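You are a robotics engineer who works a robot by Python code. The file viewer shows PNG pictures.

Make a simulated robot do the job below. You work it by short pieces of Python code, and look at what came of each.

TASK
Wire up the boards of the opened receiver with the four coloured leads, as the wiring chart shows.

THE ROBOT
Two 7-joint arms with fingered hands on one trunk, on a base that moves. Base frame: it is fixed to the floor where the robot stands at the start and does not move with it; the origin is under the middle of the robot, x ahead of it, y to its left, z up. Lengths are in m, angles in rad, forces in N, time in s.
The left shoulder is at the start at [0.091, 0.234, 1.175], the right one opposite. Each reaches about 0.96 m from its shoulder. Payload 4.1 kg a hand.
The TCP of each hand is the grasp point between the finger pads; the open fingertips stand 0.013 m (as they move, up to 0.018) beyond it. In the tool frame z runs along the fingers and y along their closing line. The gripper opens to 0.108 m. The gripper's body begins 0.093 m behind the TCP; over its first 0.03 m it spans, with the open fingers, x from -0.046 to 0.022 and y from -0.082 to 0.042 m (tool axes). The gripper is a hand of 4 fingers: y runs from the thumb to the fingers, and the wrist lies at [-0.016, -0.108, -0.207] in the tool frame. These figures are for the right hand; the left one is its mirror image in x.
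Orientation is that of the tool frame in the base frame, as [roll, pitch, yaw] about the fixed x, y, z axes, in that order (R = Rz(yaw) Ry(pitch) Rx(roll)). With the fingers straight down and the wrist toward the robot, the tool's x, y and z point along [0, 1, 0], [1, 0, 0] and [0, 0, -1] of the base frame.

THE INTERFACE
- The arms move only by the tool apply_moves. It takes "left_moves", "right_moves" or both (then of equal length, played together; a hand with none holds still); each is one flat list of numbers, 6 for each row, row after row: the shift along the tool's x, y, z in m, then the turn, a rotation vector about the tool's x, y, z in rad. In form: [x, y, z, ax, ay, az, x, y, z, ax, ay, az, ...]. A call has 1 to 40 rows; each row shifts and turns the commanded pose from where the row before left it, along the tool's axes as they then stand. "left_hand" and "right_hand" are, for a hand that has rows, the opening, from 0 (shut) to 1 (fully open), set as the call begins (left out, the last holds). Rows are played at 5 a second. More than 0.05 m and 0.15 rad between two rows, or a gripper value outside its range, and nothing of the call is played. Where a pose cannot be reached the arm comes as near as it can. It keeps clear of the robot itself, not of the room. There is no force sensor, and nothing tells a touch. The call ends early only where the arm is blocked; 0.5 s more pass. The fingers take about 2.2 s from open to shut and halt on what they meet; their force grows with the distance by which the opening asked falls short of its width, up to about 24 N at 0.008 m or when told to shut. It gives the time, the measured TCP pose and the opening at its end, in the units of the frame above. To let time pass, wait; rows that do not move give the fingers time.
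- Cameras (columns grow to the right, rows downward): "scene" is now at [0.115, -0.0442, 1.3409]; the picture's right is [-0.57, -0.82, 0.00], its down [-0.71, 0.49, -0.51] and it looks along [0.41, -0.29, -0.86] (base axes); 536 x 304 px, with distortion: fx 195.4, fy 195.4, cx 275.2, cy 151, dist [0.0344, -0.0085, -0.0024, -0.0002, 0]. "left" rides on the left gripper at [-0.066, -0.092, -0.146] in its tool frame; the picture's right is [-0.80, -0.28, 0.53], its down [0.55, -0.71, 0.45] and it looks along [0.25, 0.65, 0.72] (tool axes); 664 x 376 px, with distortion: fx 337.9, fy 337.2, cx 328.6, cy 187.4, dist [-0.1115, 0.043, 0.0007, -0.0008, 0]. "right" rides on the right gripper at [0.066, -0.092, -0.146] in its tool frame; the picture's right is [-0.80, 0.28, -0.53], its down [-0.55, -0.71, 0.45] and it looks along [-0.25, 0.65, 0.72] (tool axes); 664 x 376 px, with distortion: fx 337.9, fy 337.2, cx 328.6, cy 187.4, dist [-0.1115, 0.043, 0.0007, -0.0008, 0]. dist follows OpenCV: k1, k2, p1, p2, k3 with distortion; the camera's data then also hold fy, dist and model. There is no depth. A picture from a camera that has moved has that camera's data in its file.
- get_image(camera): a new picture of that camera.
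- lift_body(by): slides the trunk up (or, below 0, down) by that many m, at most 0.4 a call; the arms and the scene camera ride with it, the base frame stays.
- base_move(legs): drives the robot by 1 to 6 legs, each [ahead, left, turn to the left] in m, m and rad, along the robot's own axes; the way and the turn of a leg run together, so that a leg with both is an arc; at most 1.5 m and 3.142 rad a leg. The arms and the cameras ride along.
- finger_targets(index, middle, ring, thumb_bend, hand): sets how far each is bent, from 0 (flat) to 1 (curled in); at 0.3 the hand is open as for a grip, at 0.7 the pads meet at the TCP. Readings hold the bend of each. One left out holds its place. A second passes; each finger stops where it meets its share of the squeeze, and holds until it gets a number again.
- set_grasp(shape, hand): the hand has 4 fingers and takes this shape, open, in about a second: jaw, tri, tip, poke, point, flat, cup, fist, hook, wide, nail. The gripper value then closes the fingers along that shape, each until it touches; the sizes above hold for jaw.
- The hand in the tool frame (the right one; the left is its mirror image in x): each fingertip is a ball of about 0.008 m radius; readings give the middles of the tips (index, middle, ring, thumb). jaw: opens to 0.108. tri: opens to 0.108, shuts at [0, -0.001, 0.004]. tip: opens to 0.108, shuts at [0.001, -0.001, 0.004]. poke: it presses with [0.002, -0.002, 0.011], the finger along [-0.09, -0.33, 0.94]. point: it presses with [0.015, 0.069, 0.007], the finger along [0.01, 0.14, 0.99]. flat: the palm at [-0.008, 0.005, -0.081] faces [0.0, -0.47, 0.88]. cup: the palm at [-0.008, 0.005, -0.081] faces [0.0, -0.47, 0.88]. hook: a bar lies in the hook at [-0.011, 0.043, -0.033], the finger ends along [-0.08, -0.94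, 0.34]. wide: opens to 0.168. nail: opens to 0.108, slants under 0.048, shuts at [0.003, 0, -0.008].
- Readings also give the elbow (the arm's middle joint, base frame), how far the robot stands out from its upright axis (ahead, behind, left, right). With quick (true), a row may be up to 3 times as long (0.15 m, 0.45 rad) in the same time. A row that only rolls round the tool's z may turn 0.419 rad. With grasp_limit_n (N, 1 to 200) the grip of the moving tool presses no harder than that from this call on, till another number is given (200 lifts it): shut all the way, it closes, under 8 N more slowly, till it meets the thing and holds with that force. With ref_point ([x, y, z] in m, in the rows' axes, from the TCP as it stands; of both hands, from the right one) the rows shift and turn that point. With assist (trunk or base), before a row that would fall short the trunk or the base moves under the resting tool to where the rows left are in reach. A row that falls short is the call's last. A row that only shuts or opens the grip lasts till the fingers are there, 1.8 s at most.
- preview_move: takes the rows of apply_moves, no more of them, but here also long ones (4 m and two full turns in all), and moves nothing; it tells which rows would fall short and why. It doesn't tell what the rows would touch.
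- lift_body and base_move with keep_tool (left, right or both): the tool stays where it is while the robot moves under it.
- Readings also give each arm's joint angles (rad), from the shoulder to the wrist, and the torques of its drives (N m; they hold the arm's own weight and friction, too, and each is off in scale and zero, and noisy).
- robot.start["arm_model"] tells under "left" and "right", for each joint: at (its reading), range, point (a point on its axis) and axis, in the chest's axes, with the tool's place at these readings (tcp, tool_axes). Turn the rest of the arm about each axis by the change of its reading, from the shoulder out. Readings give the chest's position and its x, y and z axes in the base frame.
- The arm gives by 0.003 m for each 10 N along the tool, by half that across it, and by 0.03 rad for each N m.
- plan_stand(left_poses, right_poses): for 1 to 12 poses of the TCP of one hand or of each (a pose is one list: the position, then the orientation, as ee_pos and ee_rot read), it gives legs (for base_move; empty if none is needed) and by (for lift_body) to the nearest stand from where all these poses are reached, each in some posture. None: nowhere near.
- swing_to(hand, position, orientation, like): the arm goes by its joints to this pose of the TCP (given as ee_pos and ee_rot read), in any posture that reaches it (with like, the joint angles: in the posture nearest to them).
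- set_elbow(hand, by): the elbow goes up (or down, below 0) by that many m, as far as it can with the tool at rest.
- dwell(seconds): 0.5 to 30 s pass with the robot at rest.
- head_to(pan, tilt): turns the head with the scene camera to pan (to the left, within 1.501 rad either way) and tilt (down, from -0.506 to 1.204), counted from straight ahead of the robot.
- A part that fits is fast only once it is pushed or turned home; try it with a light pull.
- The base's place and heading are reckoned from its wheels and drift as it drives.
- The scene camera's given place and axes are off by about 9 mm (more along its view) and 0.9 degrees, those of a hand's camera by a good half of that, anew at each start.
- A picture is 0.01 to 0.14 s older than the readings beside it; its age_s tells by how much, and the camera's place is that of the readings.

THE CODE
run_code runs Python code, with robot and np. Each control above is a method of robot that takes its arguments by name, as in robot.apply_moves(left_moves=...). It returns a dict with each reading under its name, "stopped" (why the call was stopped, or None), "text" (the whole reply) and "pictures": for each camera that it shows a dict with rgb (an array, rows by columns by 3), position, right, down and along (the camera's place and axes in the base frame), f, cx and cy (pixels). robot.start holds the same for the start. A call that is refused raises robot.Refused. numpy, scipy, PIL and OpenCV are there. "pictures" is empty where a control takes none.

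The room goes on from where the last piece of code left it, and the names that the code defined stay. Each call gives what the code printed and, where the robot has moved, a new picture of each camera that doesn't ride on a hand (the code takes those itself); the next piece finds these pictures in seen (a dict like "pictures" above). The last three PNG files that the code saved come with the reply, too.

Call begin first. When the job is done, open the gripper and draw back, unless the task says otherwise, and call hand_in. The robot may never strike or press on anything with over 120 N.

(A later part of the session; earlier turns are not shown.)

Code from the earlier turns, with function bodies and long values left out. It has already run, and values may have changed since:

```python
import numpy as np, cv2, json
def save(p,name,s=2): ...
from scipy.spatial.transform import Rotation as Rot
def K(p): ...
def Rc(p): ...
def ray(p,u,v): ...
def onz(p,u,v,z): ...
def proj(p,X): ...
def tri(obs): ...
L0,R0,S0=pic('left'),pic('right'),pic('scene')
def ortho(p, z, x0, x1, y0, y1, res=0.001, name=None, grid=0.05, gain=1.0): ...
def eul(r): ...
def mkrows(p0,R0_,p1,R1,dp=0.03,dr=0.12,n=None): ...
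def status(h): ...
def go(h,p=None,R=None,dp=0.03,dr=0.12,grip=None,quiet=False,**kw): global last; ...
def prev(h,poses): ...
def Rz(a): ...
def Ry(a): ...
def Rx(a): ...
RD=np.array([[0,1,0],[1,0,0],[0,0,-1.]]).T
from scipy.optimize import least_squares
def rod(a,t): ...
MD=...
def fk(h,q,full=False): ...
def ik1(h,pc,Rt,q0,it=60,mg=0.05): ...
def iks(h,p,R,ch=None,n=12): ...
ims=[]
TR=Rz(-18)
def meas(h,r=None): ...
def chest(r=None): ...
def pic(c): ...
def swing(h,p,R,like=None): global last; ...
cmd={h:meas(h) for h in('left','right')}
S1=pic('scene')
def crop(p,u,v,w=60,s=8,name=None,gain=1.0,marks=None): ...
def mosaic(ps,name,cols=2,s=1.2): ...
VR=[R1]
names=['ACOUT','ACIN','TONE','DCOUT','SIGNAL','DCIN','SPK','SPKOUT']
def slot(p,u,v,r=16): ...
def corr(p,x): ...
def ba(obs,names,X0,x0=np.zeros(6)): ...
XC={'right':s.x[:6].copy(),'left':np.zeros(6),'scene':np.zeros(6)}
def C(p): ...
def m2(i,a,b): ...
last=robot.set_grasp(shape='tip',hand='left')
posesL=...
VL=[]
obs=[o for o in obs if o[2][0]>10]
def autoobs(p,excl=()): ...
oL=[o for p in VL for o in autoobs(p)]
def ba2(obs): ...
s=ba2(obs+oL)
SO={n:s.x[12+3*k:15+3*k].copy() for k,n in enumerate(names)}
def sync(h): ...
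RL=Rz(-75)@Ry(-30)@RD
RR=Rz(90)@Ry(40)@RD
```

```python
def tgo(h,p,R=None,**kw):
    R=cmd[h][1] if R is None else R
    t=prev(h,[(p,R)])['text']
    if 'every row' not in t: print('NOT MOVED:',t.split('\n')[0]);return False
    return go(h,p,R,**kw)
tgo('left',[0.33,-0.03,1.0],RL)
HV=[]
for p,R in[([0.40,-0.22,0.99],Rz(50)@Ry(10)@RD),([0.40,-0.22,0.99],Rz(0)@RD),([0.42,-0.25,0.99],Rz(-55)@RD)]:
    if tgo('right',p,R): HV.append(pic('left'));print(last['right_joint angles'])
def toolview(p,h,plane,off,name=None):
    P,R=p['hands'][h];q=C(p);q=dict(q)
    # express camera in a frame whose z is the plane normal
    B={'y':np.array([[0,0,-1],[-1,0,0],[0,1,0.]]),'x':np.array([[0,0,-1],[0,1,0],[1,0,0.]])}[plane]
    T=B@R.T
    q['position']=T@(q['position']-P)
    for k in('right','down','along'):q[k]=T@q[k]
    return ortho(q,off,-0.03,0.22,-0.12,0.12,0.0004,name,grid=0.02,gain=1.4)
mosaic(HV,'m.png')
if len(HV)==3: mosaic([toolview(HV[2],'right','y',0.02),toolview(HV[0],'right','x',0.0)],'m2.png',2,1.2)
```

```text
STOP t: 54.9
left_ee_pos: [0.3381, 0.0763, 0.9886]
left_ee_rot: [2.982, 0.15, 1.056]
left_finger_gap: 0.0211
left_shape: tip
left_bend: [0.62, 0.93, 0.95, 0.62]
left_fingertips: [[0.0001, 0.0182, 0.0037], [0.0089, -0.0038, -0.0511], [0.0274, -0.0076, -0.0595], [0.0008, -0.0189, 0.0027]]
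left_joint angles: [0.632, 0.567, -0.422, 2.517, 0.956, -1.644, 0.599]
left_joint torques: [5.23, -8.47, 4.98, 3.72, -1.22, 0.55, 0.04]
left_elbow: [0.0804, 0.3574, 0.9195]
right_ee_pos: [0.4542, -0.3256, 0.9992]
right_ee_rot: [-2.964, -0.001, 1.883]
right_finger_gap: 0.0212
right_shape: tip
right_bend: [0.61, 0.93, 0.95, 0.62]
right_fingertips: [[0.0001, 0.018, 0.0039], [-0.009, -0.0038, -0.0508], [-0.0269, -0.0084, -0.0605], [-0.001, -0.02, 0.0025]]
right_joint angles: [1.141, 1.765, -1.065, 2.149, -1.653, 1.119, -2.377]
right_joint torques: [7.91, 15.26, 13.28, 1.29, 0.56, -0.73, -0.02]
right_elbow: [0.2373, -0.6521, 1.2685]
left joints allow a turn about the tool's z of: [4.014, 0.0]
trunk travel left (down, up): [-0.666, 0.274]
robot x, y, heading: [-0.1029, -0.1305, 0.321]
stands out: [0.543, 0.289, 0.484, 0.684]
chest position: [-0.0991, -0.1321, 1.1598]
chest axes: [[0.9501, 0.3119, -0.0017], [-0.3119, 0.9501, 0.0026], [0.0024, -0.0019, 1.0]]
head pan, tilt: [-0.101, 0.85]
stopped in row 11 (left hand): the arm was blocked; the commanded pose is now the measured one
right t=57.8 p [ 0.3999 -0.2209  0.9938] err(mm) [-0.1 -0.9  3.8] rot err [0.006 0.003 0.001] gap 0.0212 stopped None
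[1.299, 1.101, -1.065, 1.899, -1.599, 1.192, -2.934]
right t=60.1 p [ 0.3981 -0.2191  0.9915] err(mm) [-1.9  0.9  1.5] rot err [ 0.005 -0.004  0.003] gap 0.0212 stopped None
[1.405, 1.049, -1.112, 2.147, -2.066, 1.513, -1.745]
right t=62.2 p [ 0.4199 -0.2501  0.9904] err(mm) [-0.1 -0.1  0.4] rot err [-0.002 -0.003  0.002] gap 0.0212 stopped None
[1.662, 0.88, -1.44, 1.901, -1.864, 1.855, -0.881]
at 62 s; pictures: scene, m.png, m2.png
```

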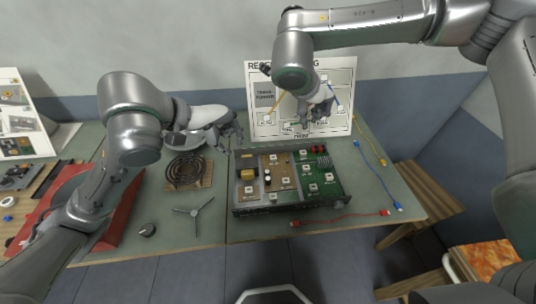

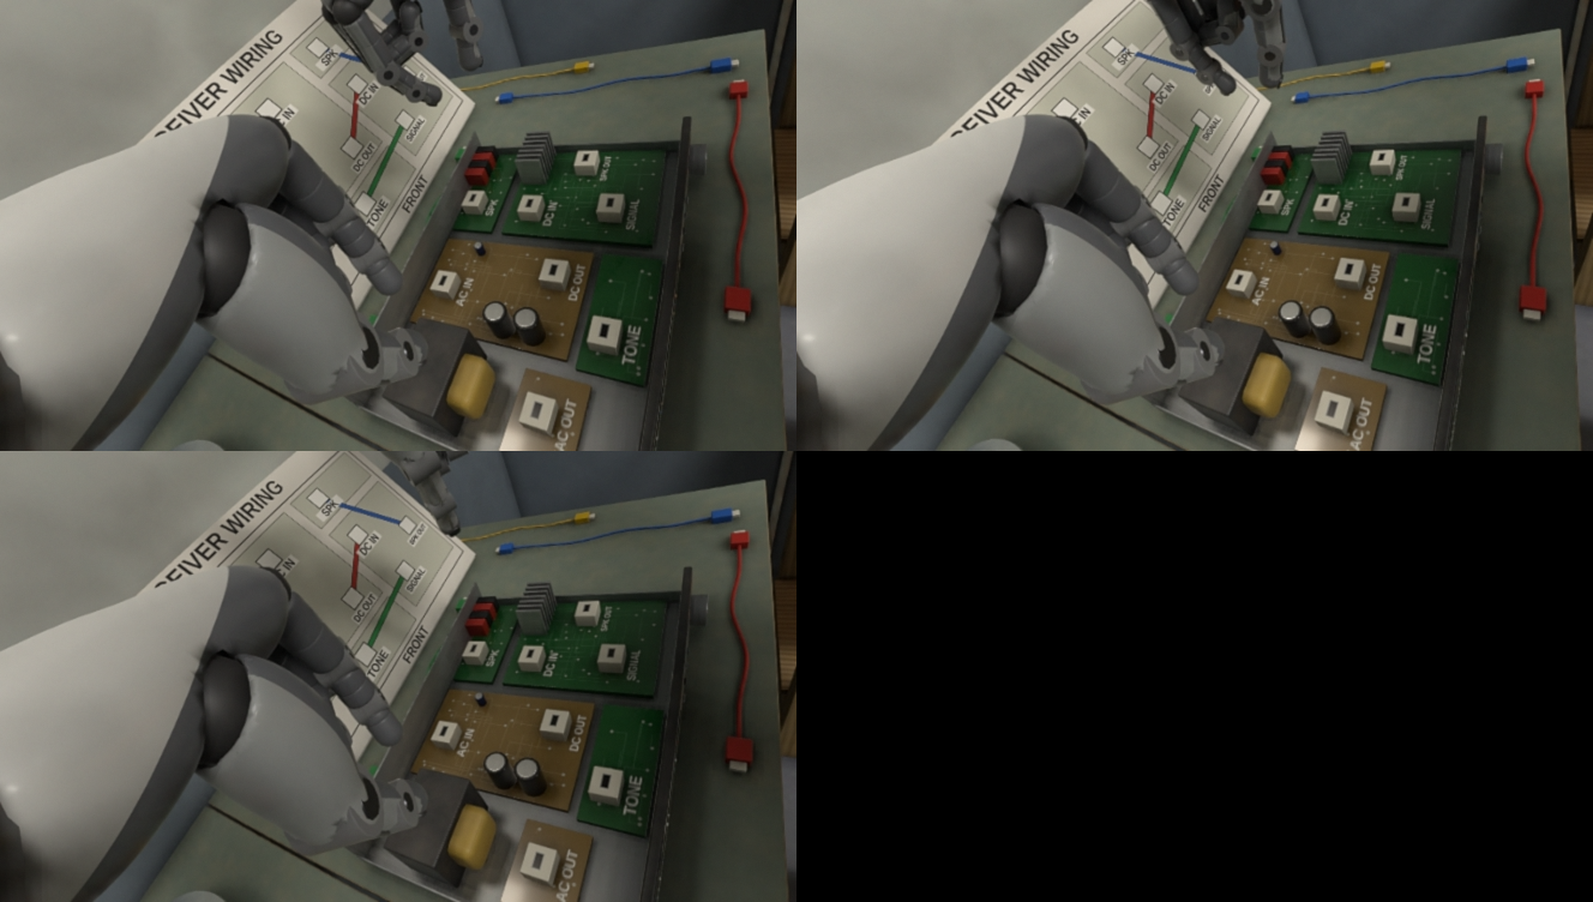

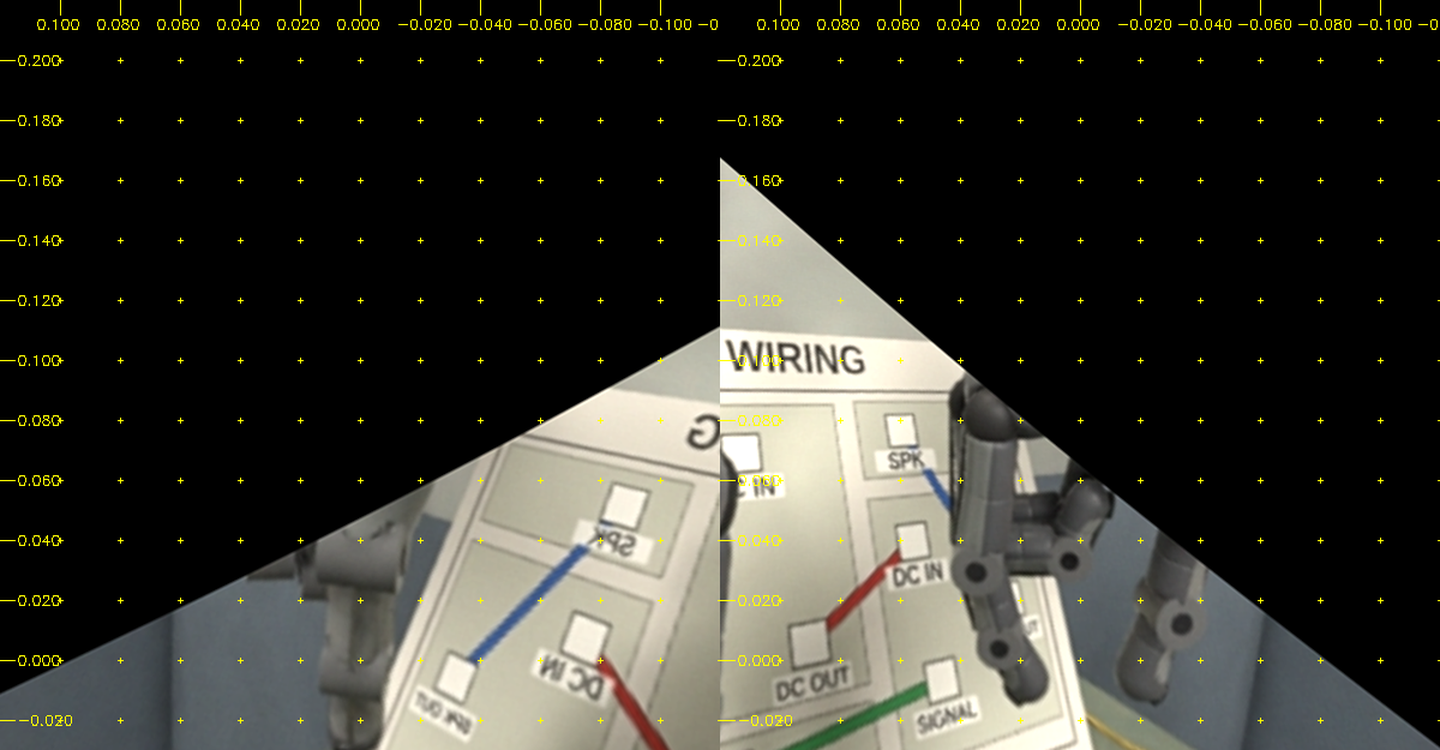

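```python
print(TR@np.array(last['left_elbow']),last['left_joint angles'],last['left_joint torques'])
last=robot.set_elbow(hand='left',by=0.2);print(last['stopped'],TR@np.array(last['left_elbow']),last['left_joint angles'],last['left_joint torques'])
sync('left')
S2=pic('scene')
a=ortho(S1,0.82,0.1,0.6,0.0,0.7,0.001);b=ortho(S2,0.82,0.1,0.6,0.0,0.7,0.001)
mosaic([a,b],'m.png',2,1)
```

```text
[0.1905 0.3128 0.9209] [0.634, 0.565, -0.428, 2.519, 0.949, -1.646, 0.6] [11.76, 1.73, 6.02, 4.25, -1.36, 0.57, 0.04]
None [0.1905 0.3128 0.9209] [0.634, 0.565, -0.428, 2.519, 0.949, -1.648, 0.602] [12.79, 2.35, 5.73, 4.45, -1.18, 0.66, -0.05]
at 63 s; pictures: scene, m.png
```

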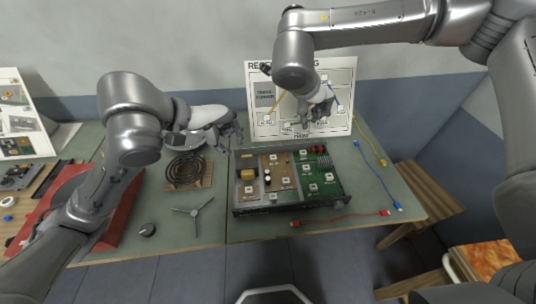

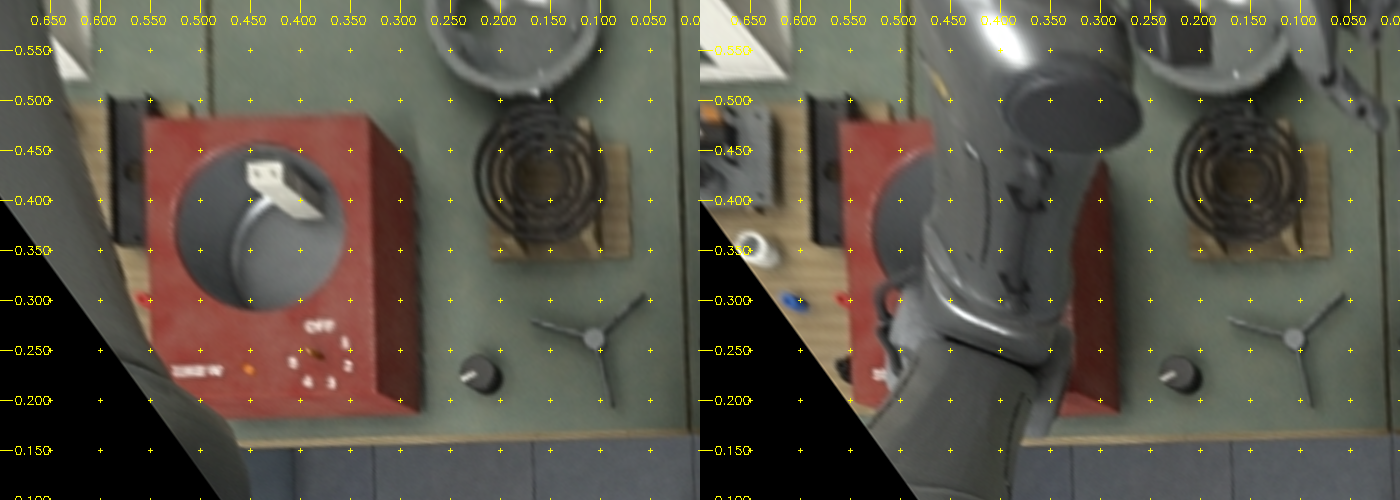

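```python
last=robot.lift_body(by=0.12);print(last['stopped'],TR@np.array(last['left_elbow']),last['left_joint torques'])
sync('left');sync('right');print(cmd)
tgo('right',[0.40,-0.45,1.08],Ry(10)@RD)
o=iks('left',[0.40,0.05,1.1],Rz(-20)@Ry(10)@RD,n=14)
for x in o:print(x)
```

```text
None [0.1871 0.312  1.0373] [16.42, 6.04, 5.71, 3.76, -1.08, 0.59, -0.02]
{'left': (array([ 0.3466, -0.0321,  1.1063]), array([[ 0.7287,  0.6848, -0.0022],
       [ 0.6679, -0.7114, -0.2189],
       [-0.1514,  0.1581, -0.9758]])), 'right': (array([ 0.4211, -0.2489,  1.1101]), array([[ 0.8169,  0.5768,  0.0028],
       [ 0.5768, -0.8169,  0.0012],
       [ 0.003 ,  0.0006, -1.    ]]))}
right t=67.7 p [ 0.3976 -0.4495  1.0837] err(mm) [-2.4  0.5  3.7] rot err [-0.001  0.004 -0.003] gap 0.0212 stopped None
(0.53, array([ 2.  ,  1.11, -1.99,  1.98, -1.61,  0.78, -2.2 ]), array([0.22, 0.35, 1.48]))
(0.5, array([ 1.15,  1.02, -0.82,  1.99, -1.9 ,  1.5 , -2.36]), array([0.24, 0.4 , 1.26]))
(0.16, array([ 1.01,  0.96, -0.81,  2.35,  1.1 , -1.65,  1.09]), array([0.23, 0.39, 1.21]))
(0.16, array([ 1.05,  0.99, -0.86,  2.36,  1.11, -1.6 ,  1.11]), array([0.23, 0.4 , 1.22]))
(0.15, array([ 1.12,  1.04, -0.95,  2.36,  1.13, -1.52,  1.14]), array([0.23, 0.41, 1.25]))
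(0.14, array([ 1.35,  1.15, -1.25,  2.37,  1.16, -1.3 ,  1.23]), array([0.22, 0.41, 1.32]))
at 68 s; pictures: scene
```

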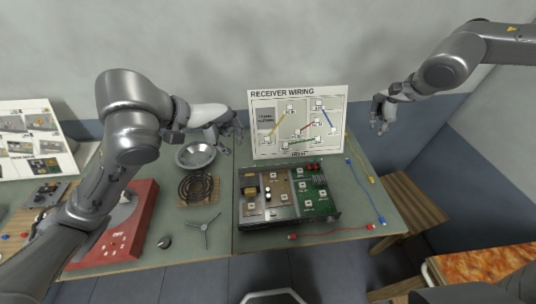

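```python
def elbow(h): return TR@np.array(last[h+'_elbow'])
class Halt(Exception): pass
def go(h,p=None,R=None,dp=0.03,dr=0.12,grip=None,quiet=False,chunk=6,**kw):
    global last
    p0,R0_=cmd[h]
    p=p0 if p is None else np.array(p,float); R=R0_ if R is None else R
    rows=mkrows(p0,R0_,p,R,dp,dr)
    for i in range(0,len(rows),chunk):
        a={h+'_moves':[float(x) for r in rows[i:i+chunk] for x in r]}
        if grip is not None:a[h+'_hand']=grip
        last=robot.apply_moves(**a,**kw)
        if last['stopped']:
            sync(h);status(h);raise Halt(last['stopped'])
        if elbow(h)[2]<1.04:
            sync(h);raise Halt('elbow low %s'%elbow(h))
    cmd[h]=(p,R)
    if not quiet: status(h)
    return True
def fine(h,p=None,R=None,tol=0.0006,n=2):
    p=cmd[h][0] if p is None else np.array(p,float);R=cmd[h][1] if R is None else R
    for k in range(n):
        pm,Rm=meas(h)
        if np.linalg.norm(pm-p)<tol and Rot.from_matrix(Rm.T@R).magnitude()<0.005:break
        sync(h);go(h,p,R,quiet=True)
    cmd[h]=(p,R);status(h)
def tgo(h,p,R=None,**kw):
    R=cmd[h][1] if R is None else R
    t=prev(h,[(p,R)])['text']
    if 'every row' not in t: raise Halt('NOT MOVED: '+t.split('\n')[0])
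    go(h,p,R,**kw)
def ikf(h,p,R,q0,ch=None):
    cp,cR=ch or chest();q,e=ik1(h,cR.T@(np.array(p)-cp),cR.T@R,np.array(q0,float));lo,hi=MD[h]['rng'].T
    return round(float(e),4),round(float(np.minimum(q-lo,hi-q).min()),2),np.round(q,2),np.round(cR@fk(h,q,True)[2][3]+cp,2)
QN=[1.3,1.1,-1.1,2.0,-1.8,1.4,-1.8]
for h,sg in(('right',1),('left',-1)):
    print(h)
    for n in names: print(n,ikf(h,SO[n]+[0,0,0.012],Rx(28*sg)@RD,QN))
    for p,R in[([0.215,-0.46,0.79],RD),([0.33,-0.2,1.17],Rz(45*sg)@RD),([0.33,-0.2,1.17],Rx(60*sg)@RD),([0.33,-0.2,0.9],Rx(28*sg)@RD),([0.33,-0.2,0.9],Rz(45*sg)@Rx(28*sg)@RD),([0.33,-0.2,0.9],Rz(-45*sg)@Rx(28*sg)@RD)]:print(p,ikf(h,p,R,QN))
```

```text
right
ACOUT (0.0422, 0.05, array([ 0.74,  0.62, -1.24,  2.04, -2.81,  1.13, -1.36]), array([ 0.21, -0.5 ,  1.05]))
ACIN (0.0001, 0.27, array([ 0.75,  0.78, -1.1 ,  1.72, -2.6 ,  0.76, -1.71]), array([ 0.2 , -0.55,  1.09]))
TONE (0.0137, 0.05, array([ 0.18,  0.63, -0.7 ,  2.16, -2.81,  1.08, -1.98]), array([ 0.03, -0.54,  0.97]))
DCOUT (0.0002, 0.13, array([ 0.47,  0.88, -0.94,  2.05, -2.74,  0.88, -1.72]), array([ 0.11, -0.6 ,  1.06]))
SIGNAL (0.0002, 0.24, array([ 0.25,  1.06, -0.77,  2.09, -2.62,  0.72, -1.87]), array([ 0.04, -0.65,  1.08]))
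DCIN (0.0001, 0.36, array([ 0.51,  1.03, -0.94,  1.88, -2.51,  0.64, -1.87]), array([ 0.11, -0.63,  1.11]))
SPK (0.0001, 0.52, array([ 0.72,  1.  , -1.12,  1.66, -2.34,  0.51, -1.93]), array([ 0.17, -0.61,  1.13]))
SPKOUT (0.0001, 0.44, array([ 0.36,  1.2 , -0.88,  1.94, -2.42,  0.49, -1.97]), array([ 0.05, -0.67,  1.14]))
[0.215, -0.46, 0.79] (0.0002, 0.06, array([-0.24,  1.28, -0.44,  2.22, -2.81,  0.82, -2.11]), array([-0.1 , -0.69,  1.15]))
[0.33, -0.2, 1.17] (0.0001, 0.31, array([ 1.45,  1.26, -1.09,  2.2 , -1.63,  1.07, -2.57]), array([ 0.2 , -0.61,  1.37]))
[0.33, -0.2, 1.17] (0.0001, 0.16, array([ 0.7 ,  1.44, -0.63,  2.35, -1.97,  0.5 , -1.48]), array([ 0.08, -0.69,  1.27]))
[0.33, -0.2, 0.9] (0.0002, 0.24, array([ 0.57,  1.03, -0.92,  2.24, -2.62,  0.98, -1.63]), array([ 0.13, -0.63,  1.12]))
[0.33, -0.2, 0.9] (0.0688, 0.05, array([ 0.58,  0.99, -0.9 ,  1.81, -1.56,  0.78, -2.95]), array([ 0.13, -0.62,  1.11]))
[0.33, -0.2, 0.9] (0.0004, 0.21, array([ 1.36,  0.67, -1.8 ,  2.28, -2.65,  1.71, -0.13]), array([ 0.31, -0.46,  1.24]))
left
ACOUT (0.0004, 0.05, array([ 0.35,  0.7 , -0.82,  2.08, -2.81,  1.03, -1.84]), array([0.08, 0.37, 1.  ]))
ACIN (0.0002, 0.16, array([ 0.94,  0.56, -1.27,  1.64, -2.7 ,  0.86, -1.46]), array([0.26, 0.27, 1.1 ]))
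TONE (0.0618, 0.05, array([ 0.79,  0.62, -1.35,  2.12, -2.81,  1.2 , -1.24]), array([0.22, 0.31, 1.06]))
DCOUT (0.0249, 0.05, array([ 1.09,  0.49, -1.55,  1.9 , -2.81,  1.1 , -1.  ]), array([0.29, 0.24, 1.13]))
SIGNAL (0.0002, 0.05, array([ 1.32,  0.21, -1.75,  1.78, -2.81,  1.17, -0.7 ]), array([0.32, 0.11, 1.18]))
DCIN (0.0002, 0.09, array([ 1.17,  0.3 , -1.54,  1.61, -2.78,  1.01, -1.05]), array([0.31, 0.16, 1.14]))
SPK (0.0002, 0.2, array([ 1.19,  0.28, -1.49,  1.37, -2.66,  0.83, -1.22]), array([0.31, 0.15, 1.14]))
SPKOUT (0.0002, 0.14, array([ 1.33,  0.08, -1.69,  1.52, -2.72,  1.06, -0.81]), array([0.31, 0.06, 1.17]))
[0.215, -0.46, 0.79] (0.1734, 0.05, array([ 1.31, -0.35, -1.62,  0.88, -2.49,  1.45, -1.26]), array([ 0.23, -0.08,  1.14]))
[0.33, -0.2, 1.17] (0.0, 0.58, array([ 1.78,  0.65, -1.29,  1.93, -1.8 ,  1.13, -2.15]), array([0.31, 0.21, 1.41]))
[0.33, -0.2, 1.17] (0.0001, 0.19, array([ 1.12,  0.71, -0.87,  2.32, -2.5 ,  1.15, -0.98]), array([0.29, 0.31, 1.19]))
[0.33, -0.2, 0.9] (0.0002, 0.12, array([ 1.2 ,  0.48, -1.48,  2.03, -2.74,  1.25, -1.  ]), array([0.31, 0.22, 1.17]))
[0.33, -0.2, 0.9] (0.0001, 0.66, array([ 1.24,  0.61, -1.57,  1.69, -1.9 ,  0.43, -2.34]), array([0.31, 0.26, 1.2 ]))
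[0.33, -0.2, 0.9] (0.0003, 0.44, array([ 1.68,  0.05, -1.85,  1.78, -2.24,  1.57,  0.06]), array([0.32, 0.01, 1.29]))
at 68 s; pictures: none, as the robot has not moved
```

```python
QF=[1.0,0.9,-1.1,1.9,0.6,-1.0,1.4]
cp,cR=chest();print(cp)
tasks={'right':[(SO[n]+[0,0,0.012],Rx(28)@RD) for n in['SIGNAL','DCIN','SPK','SPKOUT','ACIN']]+[([0.215,-0.46,0.79],RD),([0.24,-0.51,0.79],Rz(90)@RD),([0.41,-0.55,0.79],Rz(90)@RD),([0.525,-0.36,0.79],RD),([0.33,-0.2,1.17],Rz(45)@RD),([0.33,-0.2,1.17],Rx(60)@RD),([0.33,-0.2,0.9],Rx(28)@RD)],
'left':[(SO[n]+[0,0,0.012],Rx(-28)@RD) for n in['ACOUT','TONE','DCOUT','ACIN','SPK']]+[([0.21,-0.19,0.79],RD),([0.525,-0.08,0.79],RD),([0.33,-0.2,1.17],Rx(-60)@RD),([0.33,-0.2,0.9],Rx(-28)@RD)]}
for d in[(0,0,0),(-0.1,0,0),(-0.1,-0.1,0),(-0.05,-0.1,0),(-0.05,-0.1,-0.05),(-0.1,-0.1,0.05)]:
    print(d)
    for h in tasks:
        rs=[ikf(h,p,R,QF,(cp+d,cR)) for p,R in tasks[h]]
        print('  ',h,[r[1] if r[0]<0.002 else 'X' for r in rs],[float(r[3][2]) for r in rs])
```

```text
[-0.1323 -0.0945  1.2761]
(0, 0, 0)
   right [0.32, 0.47, 0.64, 0.41, 0.64, 0.28, 0.43, 0.54, 0.85, 'X', 'X', 0.15] [1.06, 1.06, 1.07, 1.1, 1.02, 1.18, 1.28, 1.22, 1.09, 1.34, 1.2, 1.06]
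   left [0.38, 0.41, 0.58, 0.77, 0.59, 0.19, 0.8, 'X', 0.41] [0.99, 0.95, 0.96, 1.0, 1.0, 0.92, 1.05, 1.01, 0.98]
(-0.1, 0, 0)
   right [0.52, 0.73, 0.95, 0.63, 0.95, 0.41, 0.45, 0.15, 1.13, 0.23, 0.14, 0.39] [1.06, 1.07, 1.08, 1.1, 1.04, 1.15, 1.26, 1.12, 1.1, 1.35, 1.17, 1.07]
   left [0.59, 0.6, 0.77, 0.78, 0.52, 0.33, 0.66, 0.29, 0.63] [1.01, 0.98, 0.99, 1.03, 1.04, 0.98, 1.08, 1.07, 1.02]
(-0.1, -0.1, 0)
   right [0.54, 0.76, 0.98, 0.61, 0.8, 0.33, 0.22, 0.52, 0.98, 0.31, 0.16, 0.46] [1.02, 1.03, 1.05, 1.05, 1.03, 1.09, 1.28, 1.19, 1.09, 1.34, 1.11, 1.04]
   left [0.55, 0.5, 0.67, 0.96, 0.74, 0.38, 0.87, 0.17, 0.48] [1.05, 1.01, 1.01, 1.04, 1.03, 0.98, 1.08, 1.1, 1.03]
(-0.05, -0.1, 0)
   right [0.43, 0.62, 0.81, 0.49, 0.84, 0.25, 0.14, 0.46, 1.03, 0.15, 'X', 0.33] [1.01, 1.02, 1.04, 1.04, 1.01, 1.09, 1.29, 1.22, 1.08, 1.34, 1.06, 1.02]
   left [0.43, 0.4, 0.55, 0.79, 0.78, 0.31, 0.95, 'X', 0.35] [1.04, 1.0, 0.99, 1.03, 1.01, 0.95, 1.07, 1.06, 1.02]
(-0.05, -0.1, -0.05)
   right [0.31, 0.5, 0.7, 0.37, 0.78, 0.11, 0.08, 0.82, 0.92, 0.19, 'X', 0.23] [0.98, 0.99, 1.01, 1.02, 0.98, 1.07, 1.28, 1.14, 1.06, 1.33, 1.05, 1.0]
   left [0.31, 0.27, 0.43, 0.68, 0.82, 0.17, 0.89, 'X', 0.26] [1.02, 0.97, 0.97, 1.0, 0.99, 0.92, 1.05, 1.04, 1.0]
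(-0.1, -0.1, 0.05)
   right [0.68, 0.89, 0.96, 0.75, 0.74, 0.47, 0.26, 0.52, 0.89, 0.3, 0.2, 0.57] [1.05, 1.06, 1.08, 1.08, 1.06, 1.11, 1.29, 1.18, 1.11, 1.36, 1.12, 1.06]
   left [0.68, 0.64, 0.81, 0.93, 0.68, 0.51, 0.79, 0.21, 0.59] [1.07, 1.04, 1.04, 1.07, 1.07, 1.01, 1.11, 1.12, 1.06]
at 68 s; pictures: none, as the robot has not moved
```

```python
def toT(p):
    q=dict(p)
    for k in('position','right','down','along'):q[k]=TR@np.array(p[k])
    return q
S0T=toT(S0);I0=toT(ims[0])
print('bench corner',tri([(S0T,1082/3,373/3),(S1,1378/3,738/3)]))
print('chart TL',tri([(S0T,147/3,219/3),(S1,736/3,181/3)]),'TR',tri([(S0T,587/3,9/3),(S1,1073/3,166/3)]))
print('chart BL',onz(S1,752/3,424/3,0.782),'BR',onz(S1,1053/3,403/3,0.782))
print('hotplate corner',tri([(S1,413/3,475/3),(pic('scene'),157,178)]))
for z in(0.8,0.9):print(z,'jug',onz(I0,665/1.5,175/1.5,z),'edge',onz(I0,490/1.5,225/1.5,z),onz(I0,790/1.5,150/1.5,z))
```

```text
bench corner (array([ 0.1145, -0.6118,  0.7809]), [0.0003, 0.0003])
chart TL (array([ 0.6309, -0.073 ,  1.0799]), [0.0044, 0.0044]) TR (array([ 0.6172, -0.427 ,  1.0833]), [0.003, 0.003])
chart BL [ 0.5629 -0.0574  0.782 ] BR [ 0.5616 -0.4761  0.782 ]
hotplate corner (array([0.4352, 0.2848, 0.8736]), [0.0031, 0.0031])
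0.8 jug [-0.9262 -0.6609  0.8   ] edge [-0.3051 -0.5891  0.8   ] [-1.4436 -0.6743  0.8   ]
0.9 jug [-0.7557 -0.5619  0.9   ] edge [-0.2454 -0.5029  0.9   ] [-1.1808 -0.5729  0.9   ]
at 68 s; pictures: none, as the robot has not moved
```

```python
last=robot.base_move(legs=[[-0.10,-0.07,0]]);print(last['stopped'],last['robot x, y, heading'])
last=robot.lift_body(by=0.04)
sync('left');sync('right');print(chest()[0],cmd['left'][0],cmd['right'][0])
pl,Rl=[0.33,0.0,1.05],Rx(-15)@Ry(15)@RD
pr,Rr=[0.33,-0.36,1.05],Rx(15)@Ry(15)@RD
ql=ikf('left',pl,Rl,[1.3,1.0,-1.2,2.0,0.9,-1.3,1.4]);qr=ikf('right',pr,Rr,[1.2,1.1,-1.2,2.0,0.9,-1.3,1.4]);print(ql,qr)
swing('left',pl,Rl,ql[2]);print(elbow('left'))
swing('right',pr,Rr,qr[2]);print(elbow('right'))
last=robot.head_to(pan=-0.12,tilt=0.8)
```

```text
None [-0.1761, -0.2277, 0.318]
[-0.2304 -0.165   1.3158] [ 0.2474 -0.1035  1.1485] [ 0.2973 -0.5198  1.1228]
(0.0, 0.29, array([ 1.05,  1.14, -1.18,  2.23,  1.04, -1.14,  1.43]), array([0.1 , 0.37, 1.28])) (0.0, 0.29, array([ 1.01,  1.22, -1.15,  2.23,  1.08, -1.09,  1.36]), array([ 0.08, -0.71,  1.29]))
left t=72.3 p [0.33   0.0009 1.0506] err(mm) [0.  0.9 0.6] rot err [-0.003  0.001  0.004] gap 0.0211 stopped None
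[1.004, 1.136, -1.133, 2.232, 1.031, -1.161, 1.419]
[0.0932 0.3687 1.2793]
right t=77.0 p [ 0.3301 -0.359   1.0496] err(mm) [ 0.1  1.  -0.4] rot err [ 0.002 -0.    -0.   ] gap 0.0212 stopped None
[0.991, 1.223, -1.126, 2.238, 1.075, -1.107, 1.356]
[ 0.0764 -0.714   1.2901]
at 78 s; pictures: scene
```

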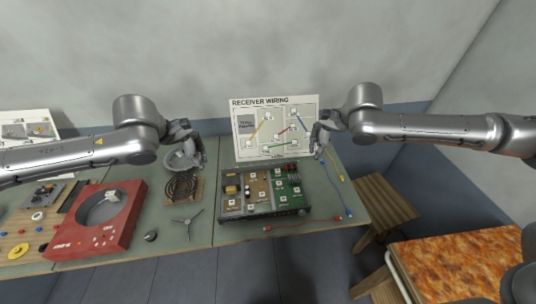

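```python
def go(h,p=None,R=None,dp=0.03,dr=0.12,grip=None,quiet=False,chunk=6,**kw):
    global last
    p0,R0_=cmd[h]
    p=p0 if p is None else np.array(p,float); R=R0_ if R is None else R
    rows=mkrows(p0,R0_,p,R,dp,dr)
    for i in range(0,len(rows),chunk):
        a={h+'_moves':[float(x) for r in rows[i:i+chunk] for x in r]}
        if grip is not None:a[h+'_hand']=grip
        last=robot.apply_moves(**a,**kw)
        if last['stopped']:
            sync(h);status(h);raise Halt(last['stopped'])
        if elbow(h)[2]<1.02:
            sync(h);raise Halt('elbow low %s'%elbow(h))
    cmd[h]=(p,R)
    if not quiet: status(h)
    return True
tgo('right',[0.33,-0.33,0.94],Ry(20)@RD);A1=pic('right')
tgo('right',[0.25,-0.46,0.90],Ry(10)@RD);A2=pic('right');print(elbow('right'),last['right_joint angles'])
tgo('left',[0.33,-0.08,0.94],Ry(20)@RD);A3=pic('left');print(elbow('left'),last['left_joint angles'])
def draw(p,X,s=2,col=(255,0,255),r=4):
    im=cv2.resize(p['rgb'],None,fx=s,fy=s,interpolation=cv2.INTER_CUBIC)
    for u,v in proj(C(p),X):
        if abs(u)<2000 and abs(v)<2000: cv2.drawMarker(im,(int((u+.5)*s),int((v+.5)*s)),col,cv2.MARKER_CROSS,2*r,1)
    return im
SX=lambda:np.array([SO[n] for n in names])
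mosaic([draw(A1,SX()),draw(A2,SX()),draw(A3,SX())],'m.png',2,0.6)
```

```text
right t=79.3 p [ 0.3294 -0.3293  0.9418] err(mm) [-0.6  0.7  1.8] rot err [-0.004  0.004 -0.004] gap 0.0212 stopped None
right t=80.9 p [ 0.249  -0.4601  0.8984] err(mm) [-1.  -0.1 -1.6] rot err [0.001 0.005 0.002] gap 0.0212 stopped None
[-0.0021 -0.7455  1.2354] [0.667, 1.293, -1.347, 2.283, 0.438, -1.082, 1.47]
left t=82.5 p [ 0.3298 -0.0809  0.9384] err(mm) [-0.2 -0.9 -1.6] rot err [ 0.004 -0.002  0.001] gap 0.0211 stopped None
[0.1689 0.2511 1.2073] [1.077, 0.747, -1.361, 2.004, 0.883, -1.417, 1.522]
at 83 s; pictures: scene, m.png
```

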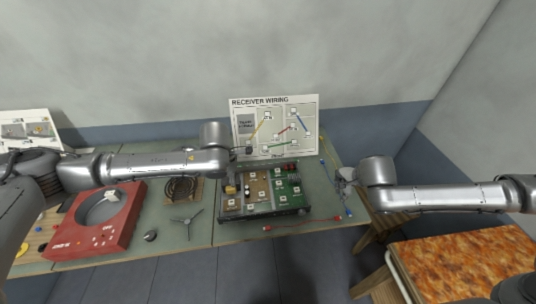

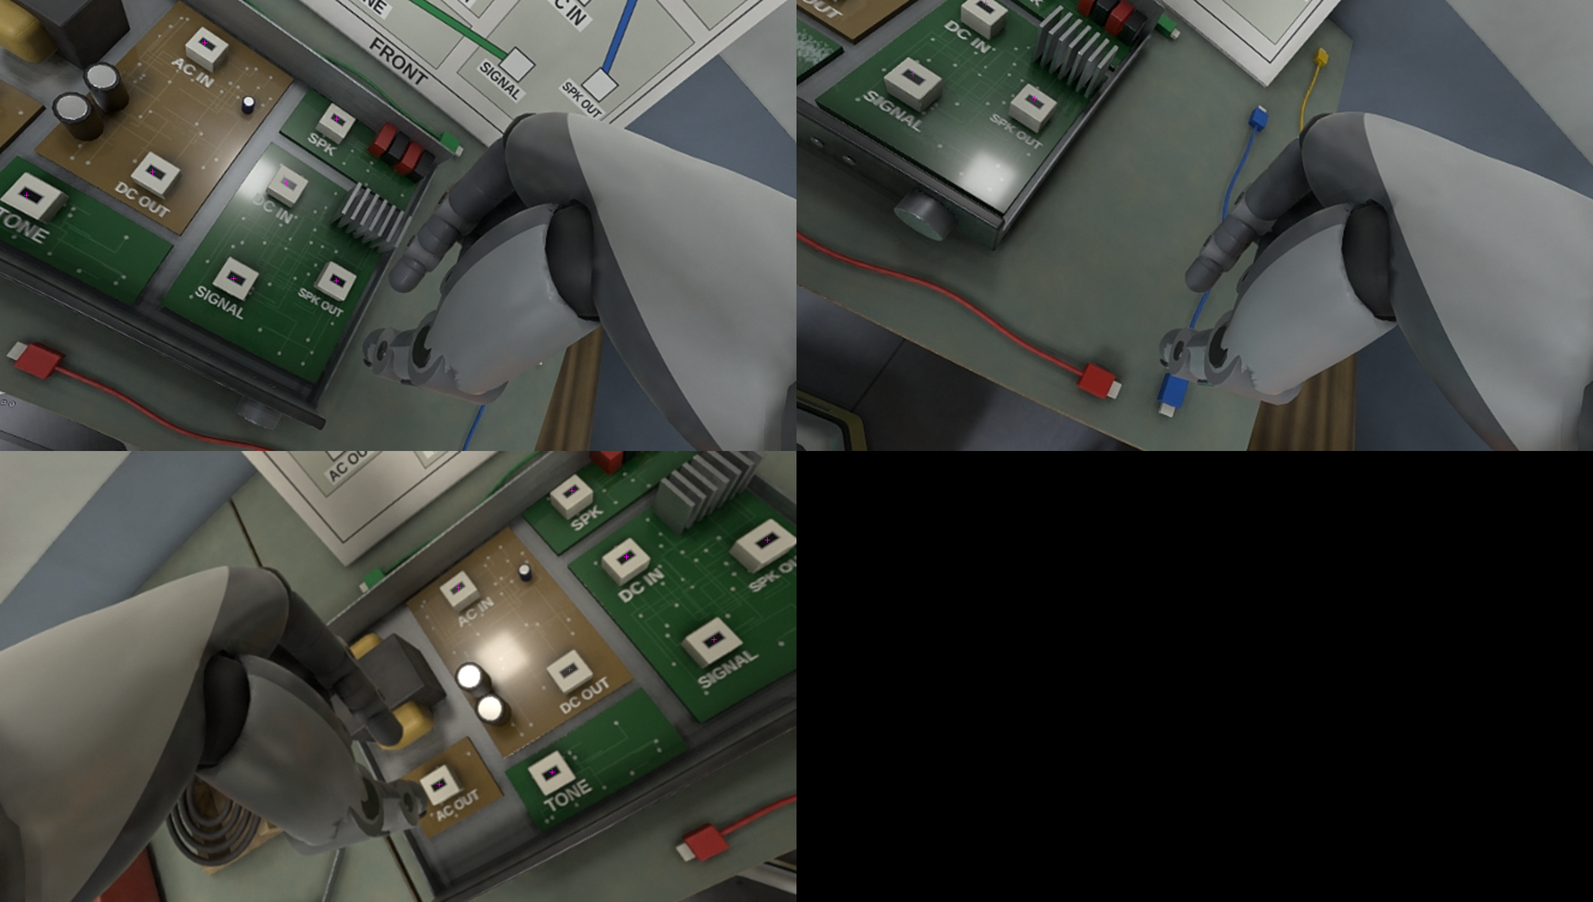

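```python
def rereg(ps,excl=()):
    ob=[o for p in ps for o in autoobs(p,excl)];c=SX().mean(0)
    def T(x,X): return Rz(np.degrees(x[3]))@(X-c)+c+x[:3]
    f=lambda x:np.ravel([proj(C(p),T(x,SO[n]))[0]-s_ for p,n,s_ in ob])
    s=least_squares(f,np.zeros(4),loss='soft_l1',f_scale=0.5,x_scale=0.001);print('rereg',s.x,len(ob),np.std(s.fun));return {n:T(s.x,SO[n]) for n in names},s.x
SO,x=rereg([A1,A2,A3]);SYAW=0.9+np.degrees(x[3]);print(SYAW)
from scipy.ndimage import map_coordinates
def chroma(p,col):
    f=p['rgb'].astype(float);r,g,b=f[...,0],f[...,1],f[...,2]
    return {'red':r-(g+b)/2,'blue':b-(r+g)/2,'green':g-(r+b)/2,'yellow':(r+g)/2-b}[col]
# plug frame: origin body centre, x width, y thickness, z toward tip
DIM=np.array([0.0155,0.0105,0.0195]);TIP=np.array([0.010,0.0045,0.0075])
SG=np.array([[a,b,c] for a in(-1,1) for b in(-1,1) for c in(-1,1)],float)
ED=[(i,j) for i in range(8) for j in range(i+1,8) if np.abs(SG[i]-SG[j]).sum()==2]
def boxpts(c,R,dim=None): return c+(SG*(DIM if dim is None else dim)/2)@R.T
def tippts(c,R): return c+(SG*TIP/2+[0,0,DIM[2]/2+TIP[2]/2])@R.T
def sil(cam,c,R,dim):
    v=R.T@(cam['position']-c);out=[]
    for i,j in ED:
        k=int(np.argmax(np.abs(SG[i]-SG[j])));o=[a for a in range(3) if a!=k]
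        vis=[SG[i][a]*v[a]>dim[a]/2 for a in o]
        if vis[0]!=vis[1]: out.append((i,j))
    return out
def occl(p,X):
    bad=np.zeros(len(X),bool);o=C(p)['position']
    for s_,r in p.get('balls',[]):
        d=X-o;L=np.linalg.norm(d,axis=1);d=d/L[:,None];t=d@(s_-o)
        bad|=(np.linalg.norm(np.cross(d,s_-o),axis=1)<r)&(t<L+0.002)
    return bad
def edgeobs(p,col,c,R,dim,rad):
    cam=C(p);ch=chroma(p,col);out=[];cc=proj(cam,c)[0]
    for i,j in sil(cam,c,R,dim):
        ts=np.linspace(0.12,0.88,9);Ls=SG[i]+(SG[j]-SG[i])*ts[:,None];X=c+(Ls*dim/2)@R.T
        uv=proj(cam,X);e=uv[-1]-uv[0]
        if np.linalg.norm(e)<2:continue
        n=np.array([e[1],-e[0]])/np.linalg.norm(e)
        if n@(uv[4]-cc)<0:n=-n
        bad=occl(p,X)
        for L,q,b in zip(Ls,uv,bad):
            if b or not(3<q[0]<ch.shape[1]-4 and 3<q[1]<ch.shape[0]-4):continue
            if abs(L[2])>0.99 and abs(L[0])<(0.4 if L[2]<0 else 0.0):continue
            s_=np.arange(-rad-2,rad+2.01,0.25);pr=map_coordinates(ch,[q[1]+s_*n[1],q[0]+s_*n[0]],order=1,mode='nearest')
            ins=pr[:-14];outs=pr[14:];sc=(ins-outs)*(outs<0.45*ins+4)/(np.abs(ins)+25)
            k=int(np.argmax(sc))
            if sc[k]<=0 or ins[k]-outs[k]<14:continue
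            w=np.clip(pr[k:k+14]-pr[k+1:k+15],0,None)**2;e0=(w*(s_[k:k+14]+0.125)).sum()/w.sum()
            out.append((L,q+n*e0,n))
    return out
def fitplug(ps,col,c,R,prior=None,fitdim=False,rads=(6,4,2.5,1.5,1.5),flat=None):
    c=np.array(c,float);dim=DIM.copy();c0,R0_=c.copy(),R.copy()
    for rad in rads:
        E=[(C(p),edgeobs(p,col,c,R,dim,rad)) for p in ps]
        def f(x):
            cc=c+x[:3];RR=Rot.from_rotvec(x[3:6]).as_matrix()@R;d=dim+x[6:9];r=[]
            for cam,e in E:
                if not e:continue
                L=np.array([a[0] for a in e]);uv=proj(cam,cc+(L*d/2)@RR.T)
                r+=list(((uv-np.array([a[1] for a in e]))*np.array([a[2] for a in e])).sum(1)/0.5)
            r+=list(x[6:9]/(0.01 if fitdim else 1e-6))
            r+=list((cc-c0)/0.02)+list(Rot.from_matrix(RR@R0_.T).as_rotvec()/0.3)
            if flat is not None: r+=[RR[2,0]/0.002,RR[2,2]/0.002]+([(cc[2]-flat)/0.0001] if flat else [])
            if prior: r+=list(prior(cc,RR))
            return np.array(r)
        s=least_squares(f,np.zeros(9),loss='soft_l1',x_scale=[1e-3]*3+[0.05]*3+[1e-3]*3)
        c=c+s.x[:3];R=Rot.from_rotvec(s.x[3:6]).as_matrix()@R;dim=dim+s.x[6:9]
    ne=[len(e) for _,e in E];print('fit n',ne,'med res px %.2f'%(np.median(np.abs(s.fun[:sum(ne)]))*0.5 if sum(ne) else -1),'c',c,'axis',R[:,2],'width',R[:,0],*(['dim',dim] if fitdim else []))
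    return c,R
def showplug(ps,c,R,name='m.png',w=36,s=7,gain=1.4,extra=None,cols=None):
    out=[]
    for p in ps:
        cam=C(p);u,v=proj(cam,c)[0];a=crop(p,u,v,w,s,gain=gain);im=a.copy()
        for P,col in[(boxpts(c,R),(0,255,255)),(tippts(c,R),(255,0,255))]+(extra or []):
            uv=(proj(cam,P)-[u-w,v-w])*s
            for i,j in ED: cv2.line(im,tuple(int(t) for t in uv[i]*16),tuple(int(t) for t in uv[j]*16),col,1,cv2.LINE_AA,4)
        out.append(np.vstack([a,cv2.addWeighted(im,0.6,a,0.4,0)]))
    mosaic(out,name,cols or len(out),1)
def flatR(az):
    z=Rz(az)@[1,0,0];y=np.array([0,0,1.]);return np.stack([np.cross(y,z),y,z],1)
vs=[VR[1],VR[2],VR[3],VL[2],VL[3],VL[4]]
c,R=fitplug(vs,'red',[0.2095,-0.189,0.786],flatR(90),fitdim=True,flat=0)
showplug(vs,c,R,w=26,s=5)
```

```text
rereg [ 0.0006 -0.0006 -0.002  -0.0016] 17 0.9255340676813576
0.8060775187907988
fit n [31, 31, 31, 31, 31, 31] med res px 0.45 c [ 0.2092 -0.1893  0.7913] axis [-0.0257  0.9997  0.0003] width [-0.9997 -0.0257  0.0001] dim [ 0.0158 -0.0001  0.0199]
at 83 s; pictures: m.png
```

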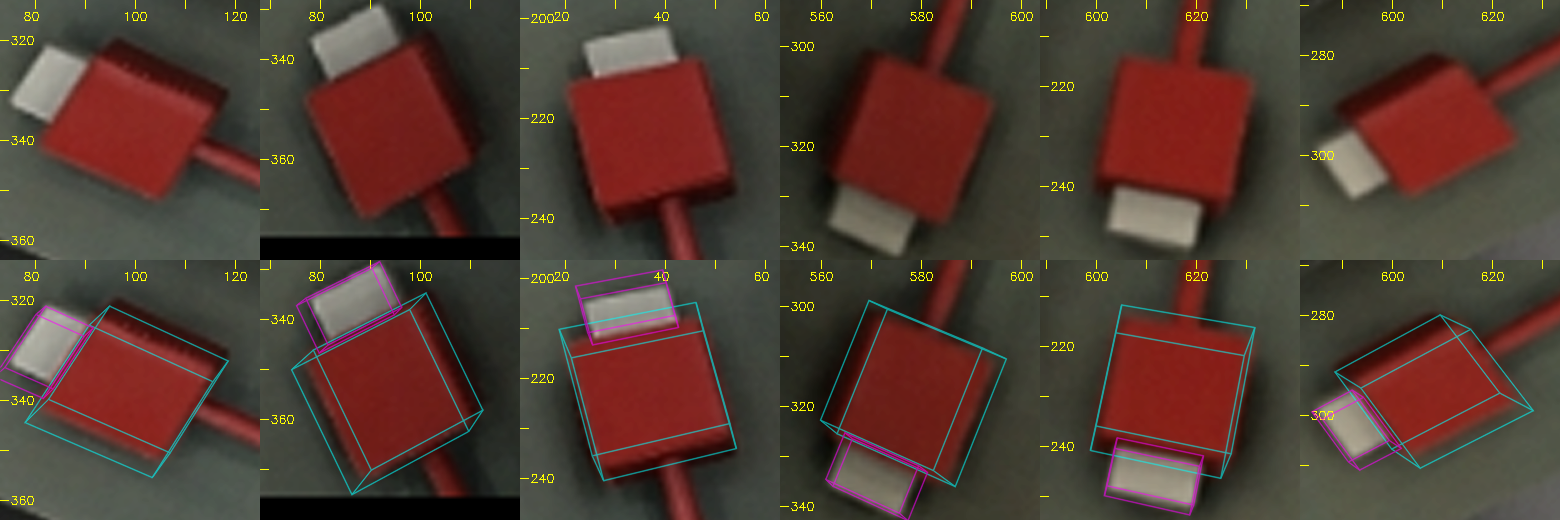

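```python
def chroma(p,col):
    f=p['rgb'].astype(float);r,g,b=f[...,0],f[...,1],f[...,2]
    d={'red':r-(g+b)/2,'blue':b-(r+g)/2,'green':g-np.maximum(r,b),'yellow':np.minimum(r,g*1.2)-b}[col]
    return 150*d/(f.max(2)+25)
c,R=fitplug(vs,'red',[0.2095,-0.189,0.786],flatR(90),fitdim=True,flat=0,rads=(3,2,1.5,1.5))
showplug(vs,c,R,w=26,s=5)
for p in(A1,A2,A3):
    print([ (n,np.round(proj(C(p),SO[n])[0]-s_,1)) for _,n,s_ in autoobs(p)])
```

```text
fit n [49, 49, 49, 49, 49, 49] med res px 0.49 c [ 0.2092 -0.1892  0.7883] axis [-0.017   0.9999 -0.0007] width [-0.9999 -0.017  -0.0003] dim [0.0162 0.0076 0.0193]
[('ACIN', array([-0.8,  0.2])), ('TONE', array([-1.1, -0.2])), ('DCOUT', array([-1. ,  0.1])), ('SIGNAL', array([-1.3,  0. ])), ('DCIN', array([-1.5,  0. ])), ('SPK', array([-1. ,  0.3])), ('SPKOUT', array([-1.3,  0.2]))]
[('SIGNAL', array([ 1. , -1.7])), ('SPKOUT', array([ 1. , -1.5]))]
[('ACOUT', array([ 1., -2.])), ('ACIN', array([ 1.4, -0.7])), ('TONE', array([ 0.6, -2. ])), ('DCOUT', array([ 0.6, -1.1])), ('SIGNAL', array([-0.5, -0.7])), ('DCIN', array([ 0.4, -0.2])), ('SPK', array([0.9, 0.2])), ('SPKOUT', array([-0.8,  0.3]))]
at 83 s; pictures: m.png
```

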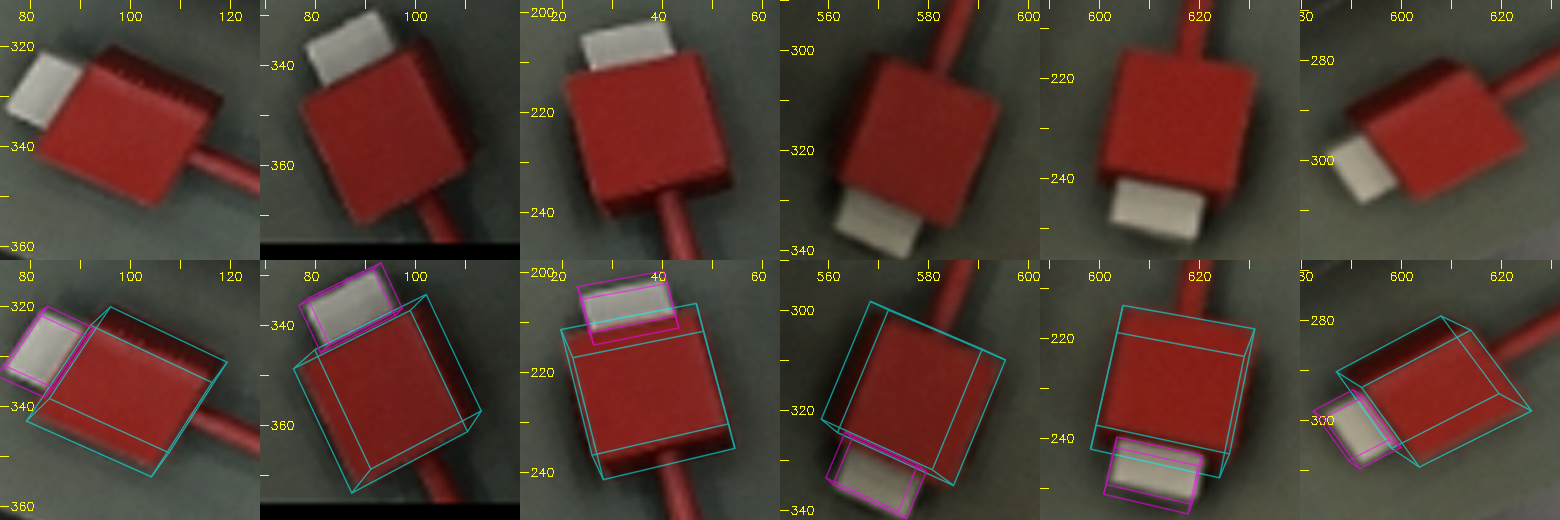

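```python
DIM=np.array([0.016,0.009,0.0195]);ZT=0.7815
_pic0=pic
def pic(c):
    p=_pic0(c);b=[]
    for h in('left','right'):
        P,R=meas(h)
        for k in(0,3):b.append((P+R@np.array(last[h+'_fingertips'][k]),0.0095))
    p['balls']=b;p['tips']={h:np.array(last[h+'_fingertips']) for h in('left','right')};return p
tgo('left',[0.33,0.02,1.0],Rx(-20)@Ry(10)@RD)
c0=onz(C(A2),(1097-796.8)/1.2,381/1.2,0.788);c0[2]=0.786
c,R=fitplug([A2],'red',c0,flatR(-90),flat=ZT+0.0045)
last=robot.set_grasp(shape='nail',hand='right')
tgo('right',[c[0],c[1],0.83],RD,grip=0.27);fine('right')
B1=pic('right');print(last['right_fingertips'],elbow('right'),last['right_joint angles'])
c,R=fitplug([A2,B1],'red',c,R,flat=0);showplug([A2,B1],c,R);save(B1,'r.png')
```

```text
left t=83.9 p [0.332  0.02   0.9975] err(mm) [ 2.  -0.  -2.5] rot err [-0.003 -0.002  0.002] gap 0.0211 stopped None
fit n [49] med res px 0.29 c [ 0.2148 -0.462   0.786 ] axis [ 0.0383 -0.9993  0.0001] width [ 0.9993  0.0383 -0.0004]
right t=86.1 p [ 0.2133 -0.4621  0.8304] err(mm) [-1.4 -0.1  0.4] rot err [ 0.002 -0.004  0.001] gap 0.0488 stopped None
right t=87.4 p [ 0.2149 -0.4617  0.8321] err(mm) [0.2 0.3 2.1] rot err [-0.003 -0.002  0.   ] gap 0.0287 stopped None
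[[0.0014, 0.0222, -0.0077], [-0.0084, -0.0042, -0.0498], [-0.0269, -0.0084, -0.0605], [-0.0004, -0.0229, -0.0087]] [-0.0545 -0.7425  1.1747] [0.387, 1.216, -1.351, 2.182, -0.087, -1.009, 1.648]
fit n [49, 49] med res px 0.32 c [ 0.2152 -0.4634  0.7838] axis [ 0.019  -0.9998  0.0001] width [ 0.9998  0.019  -0.0006]
at 87 s; pictures: scene, m.png, r.png
```

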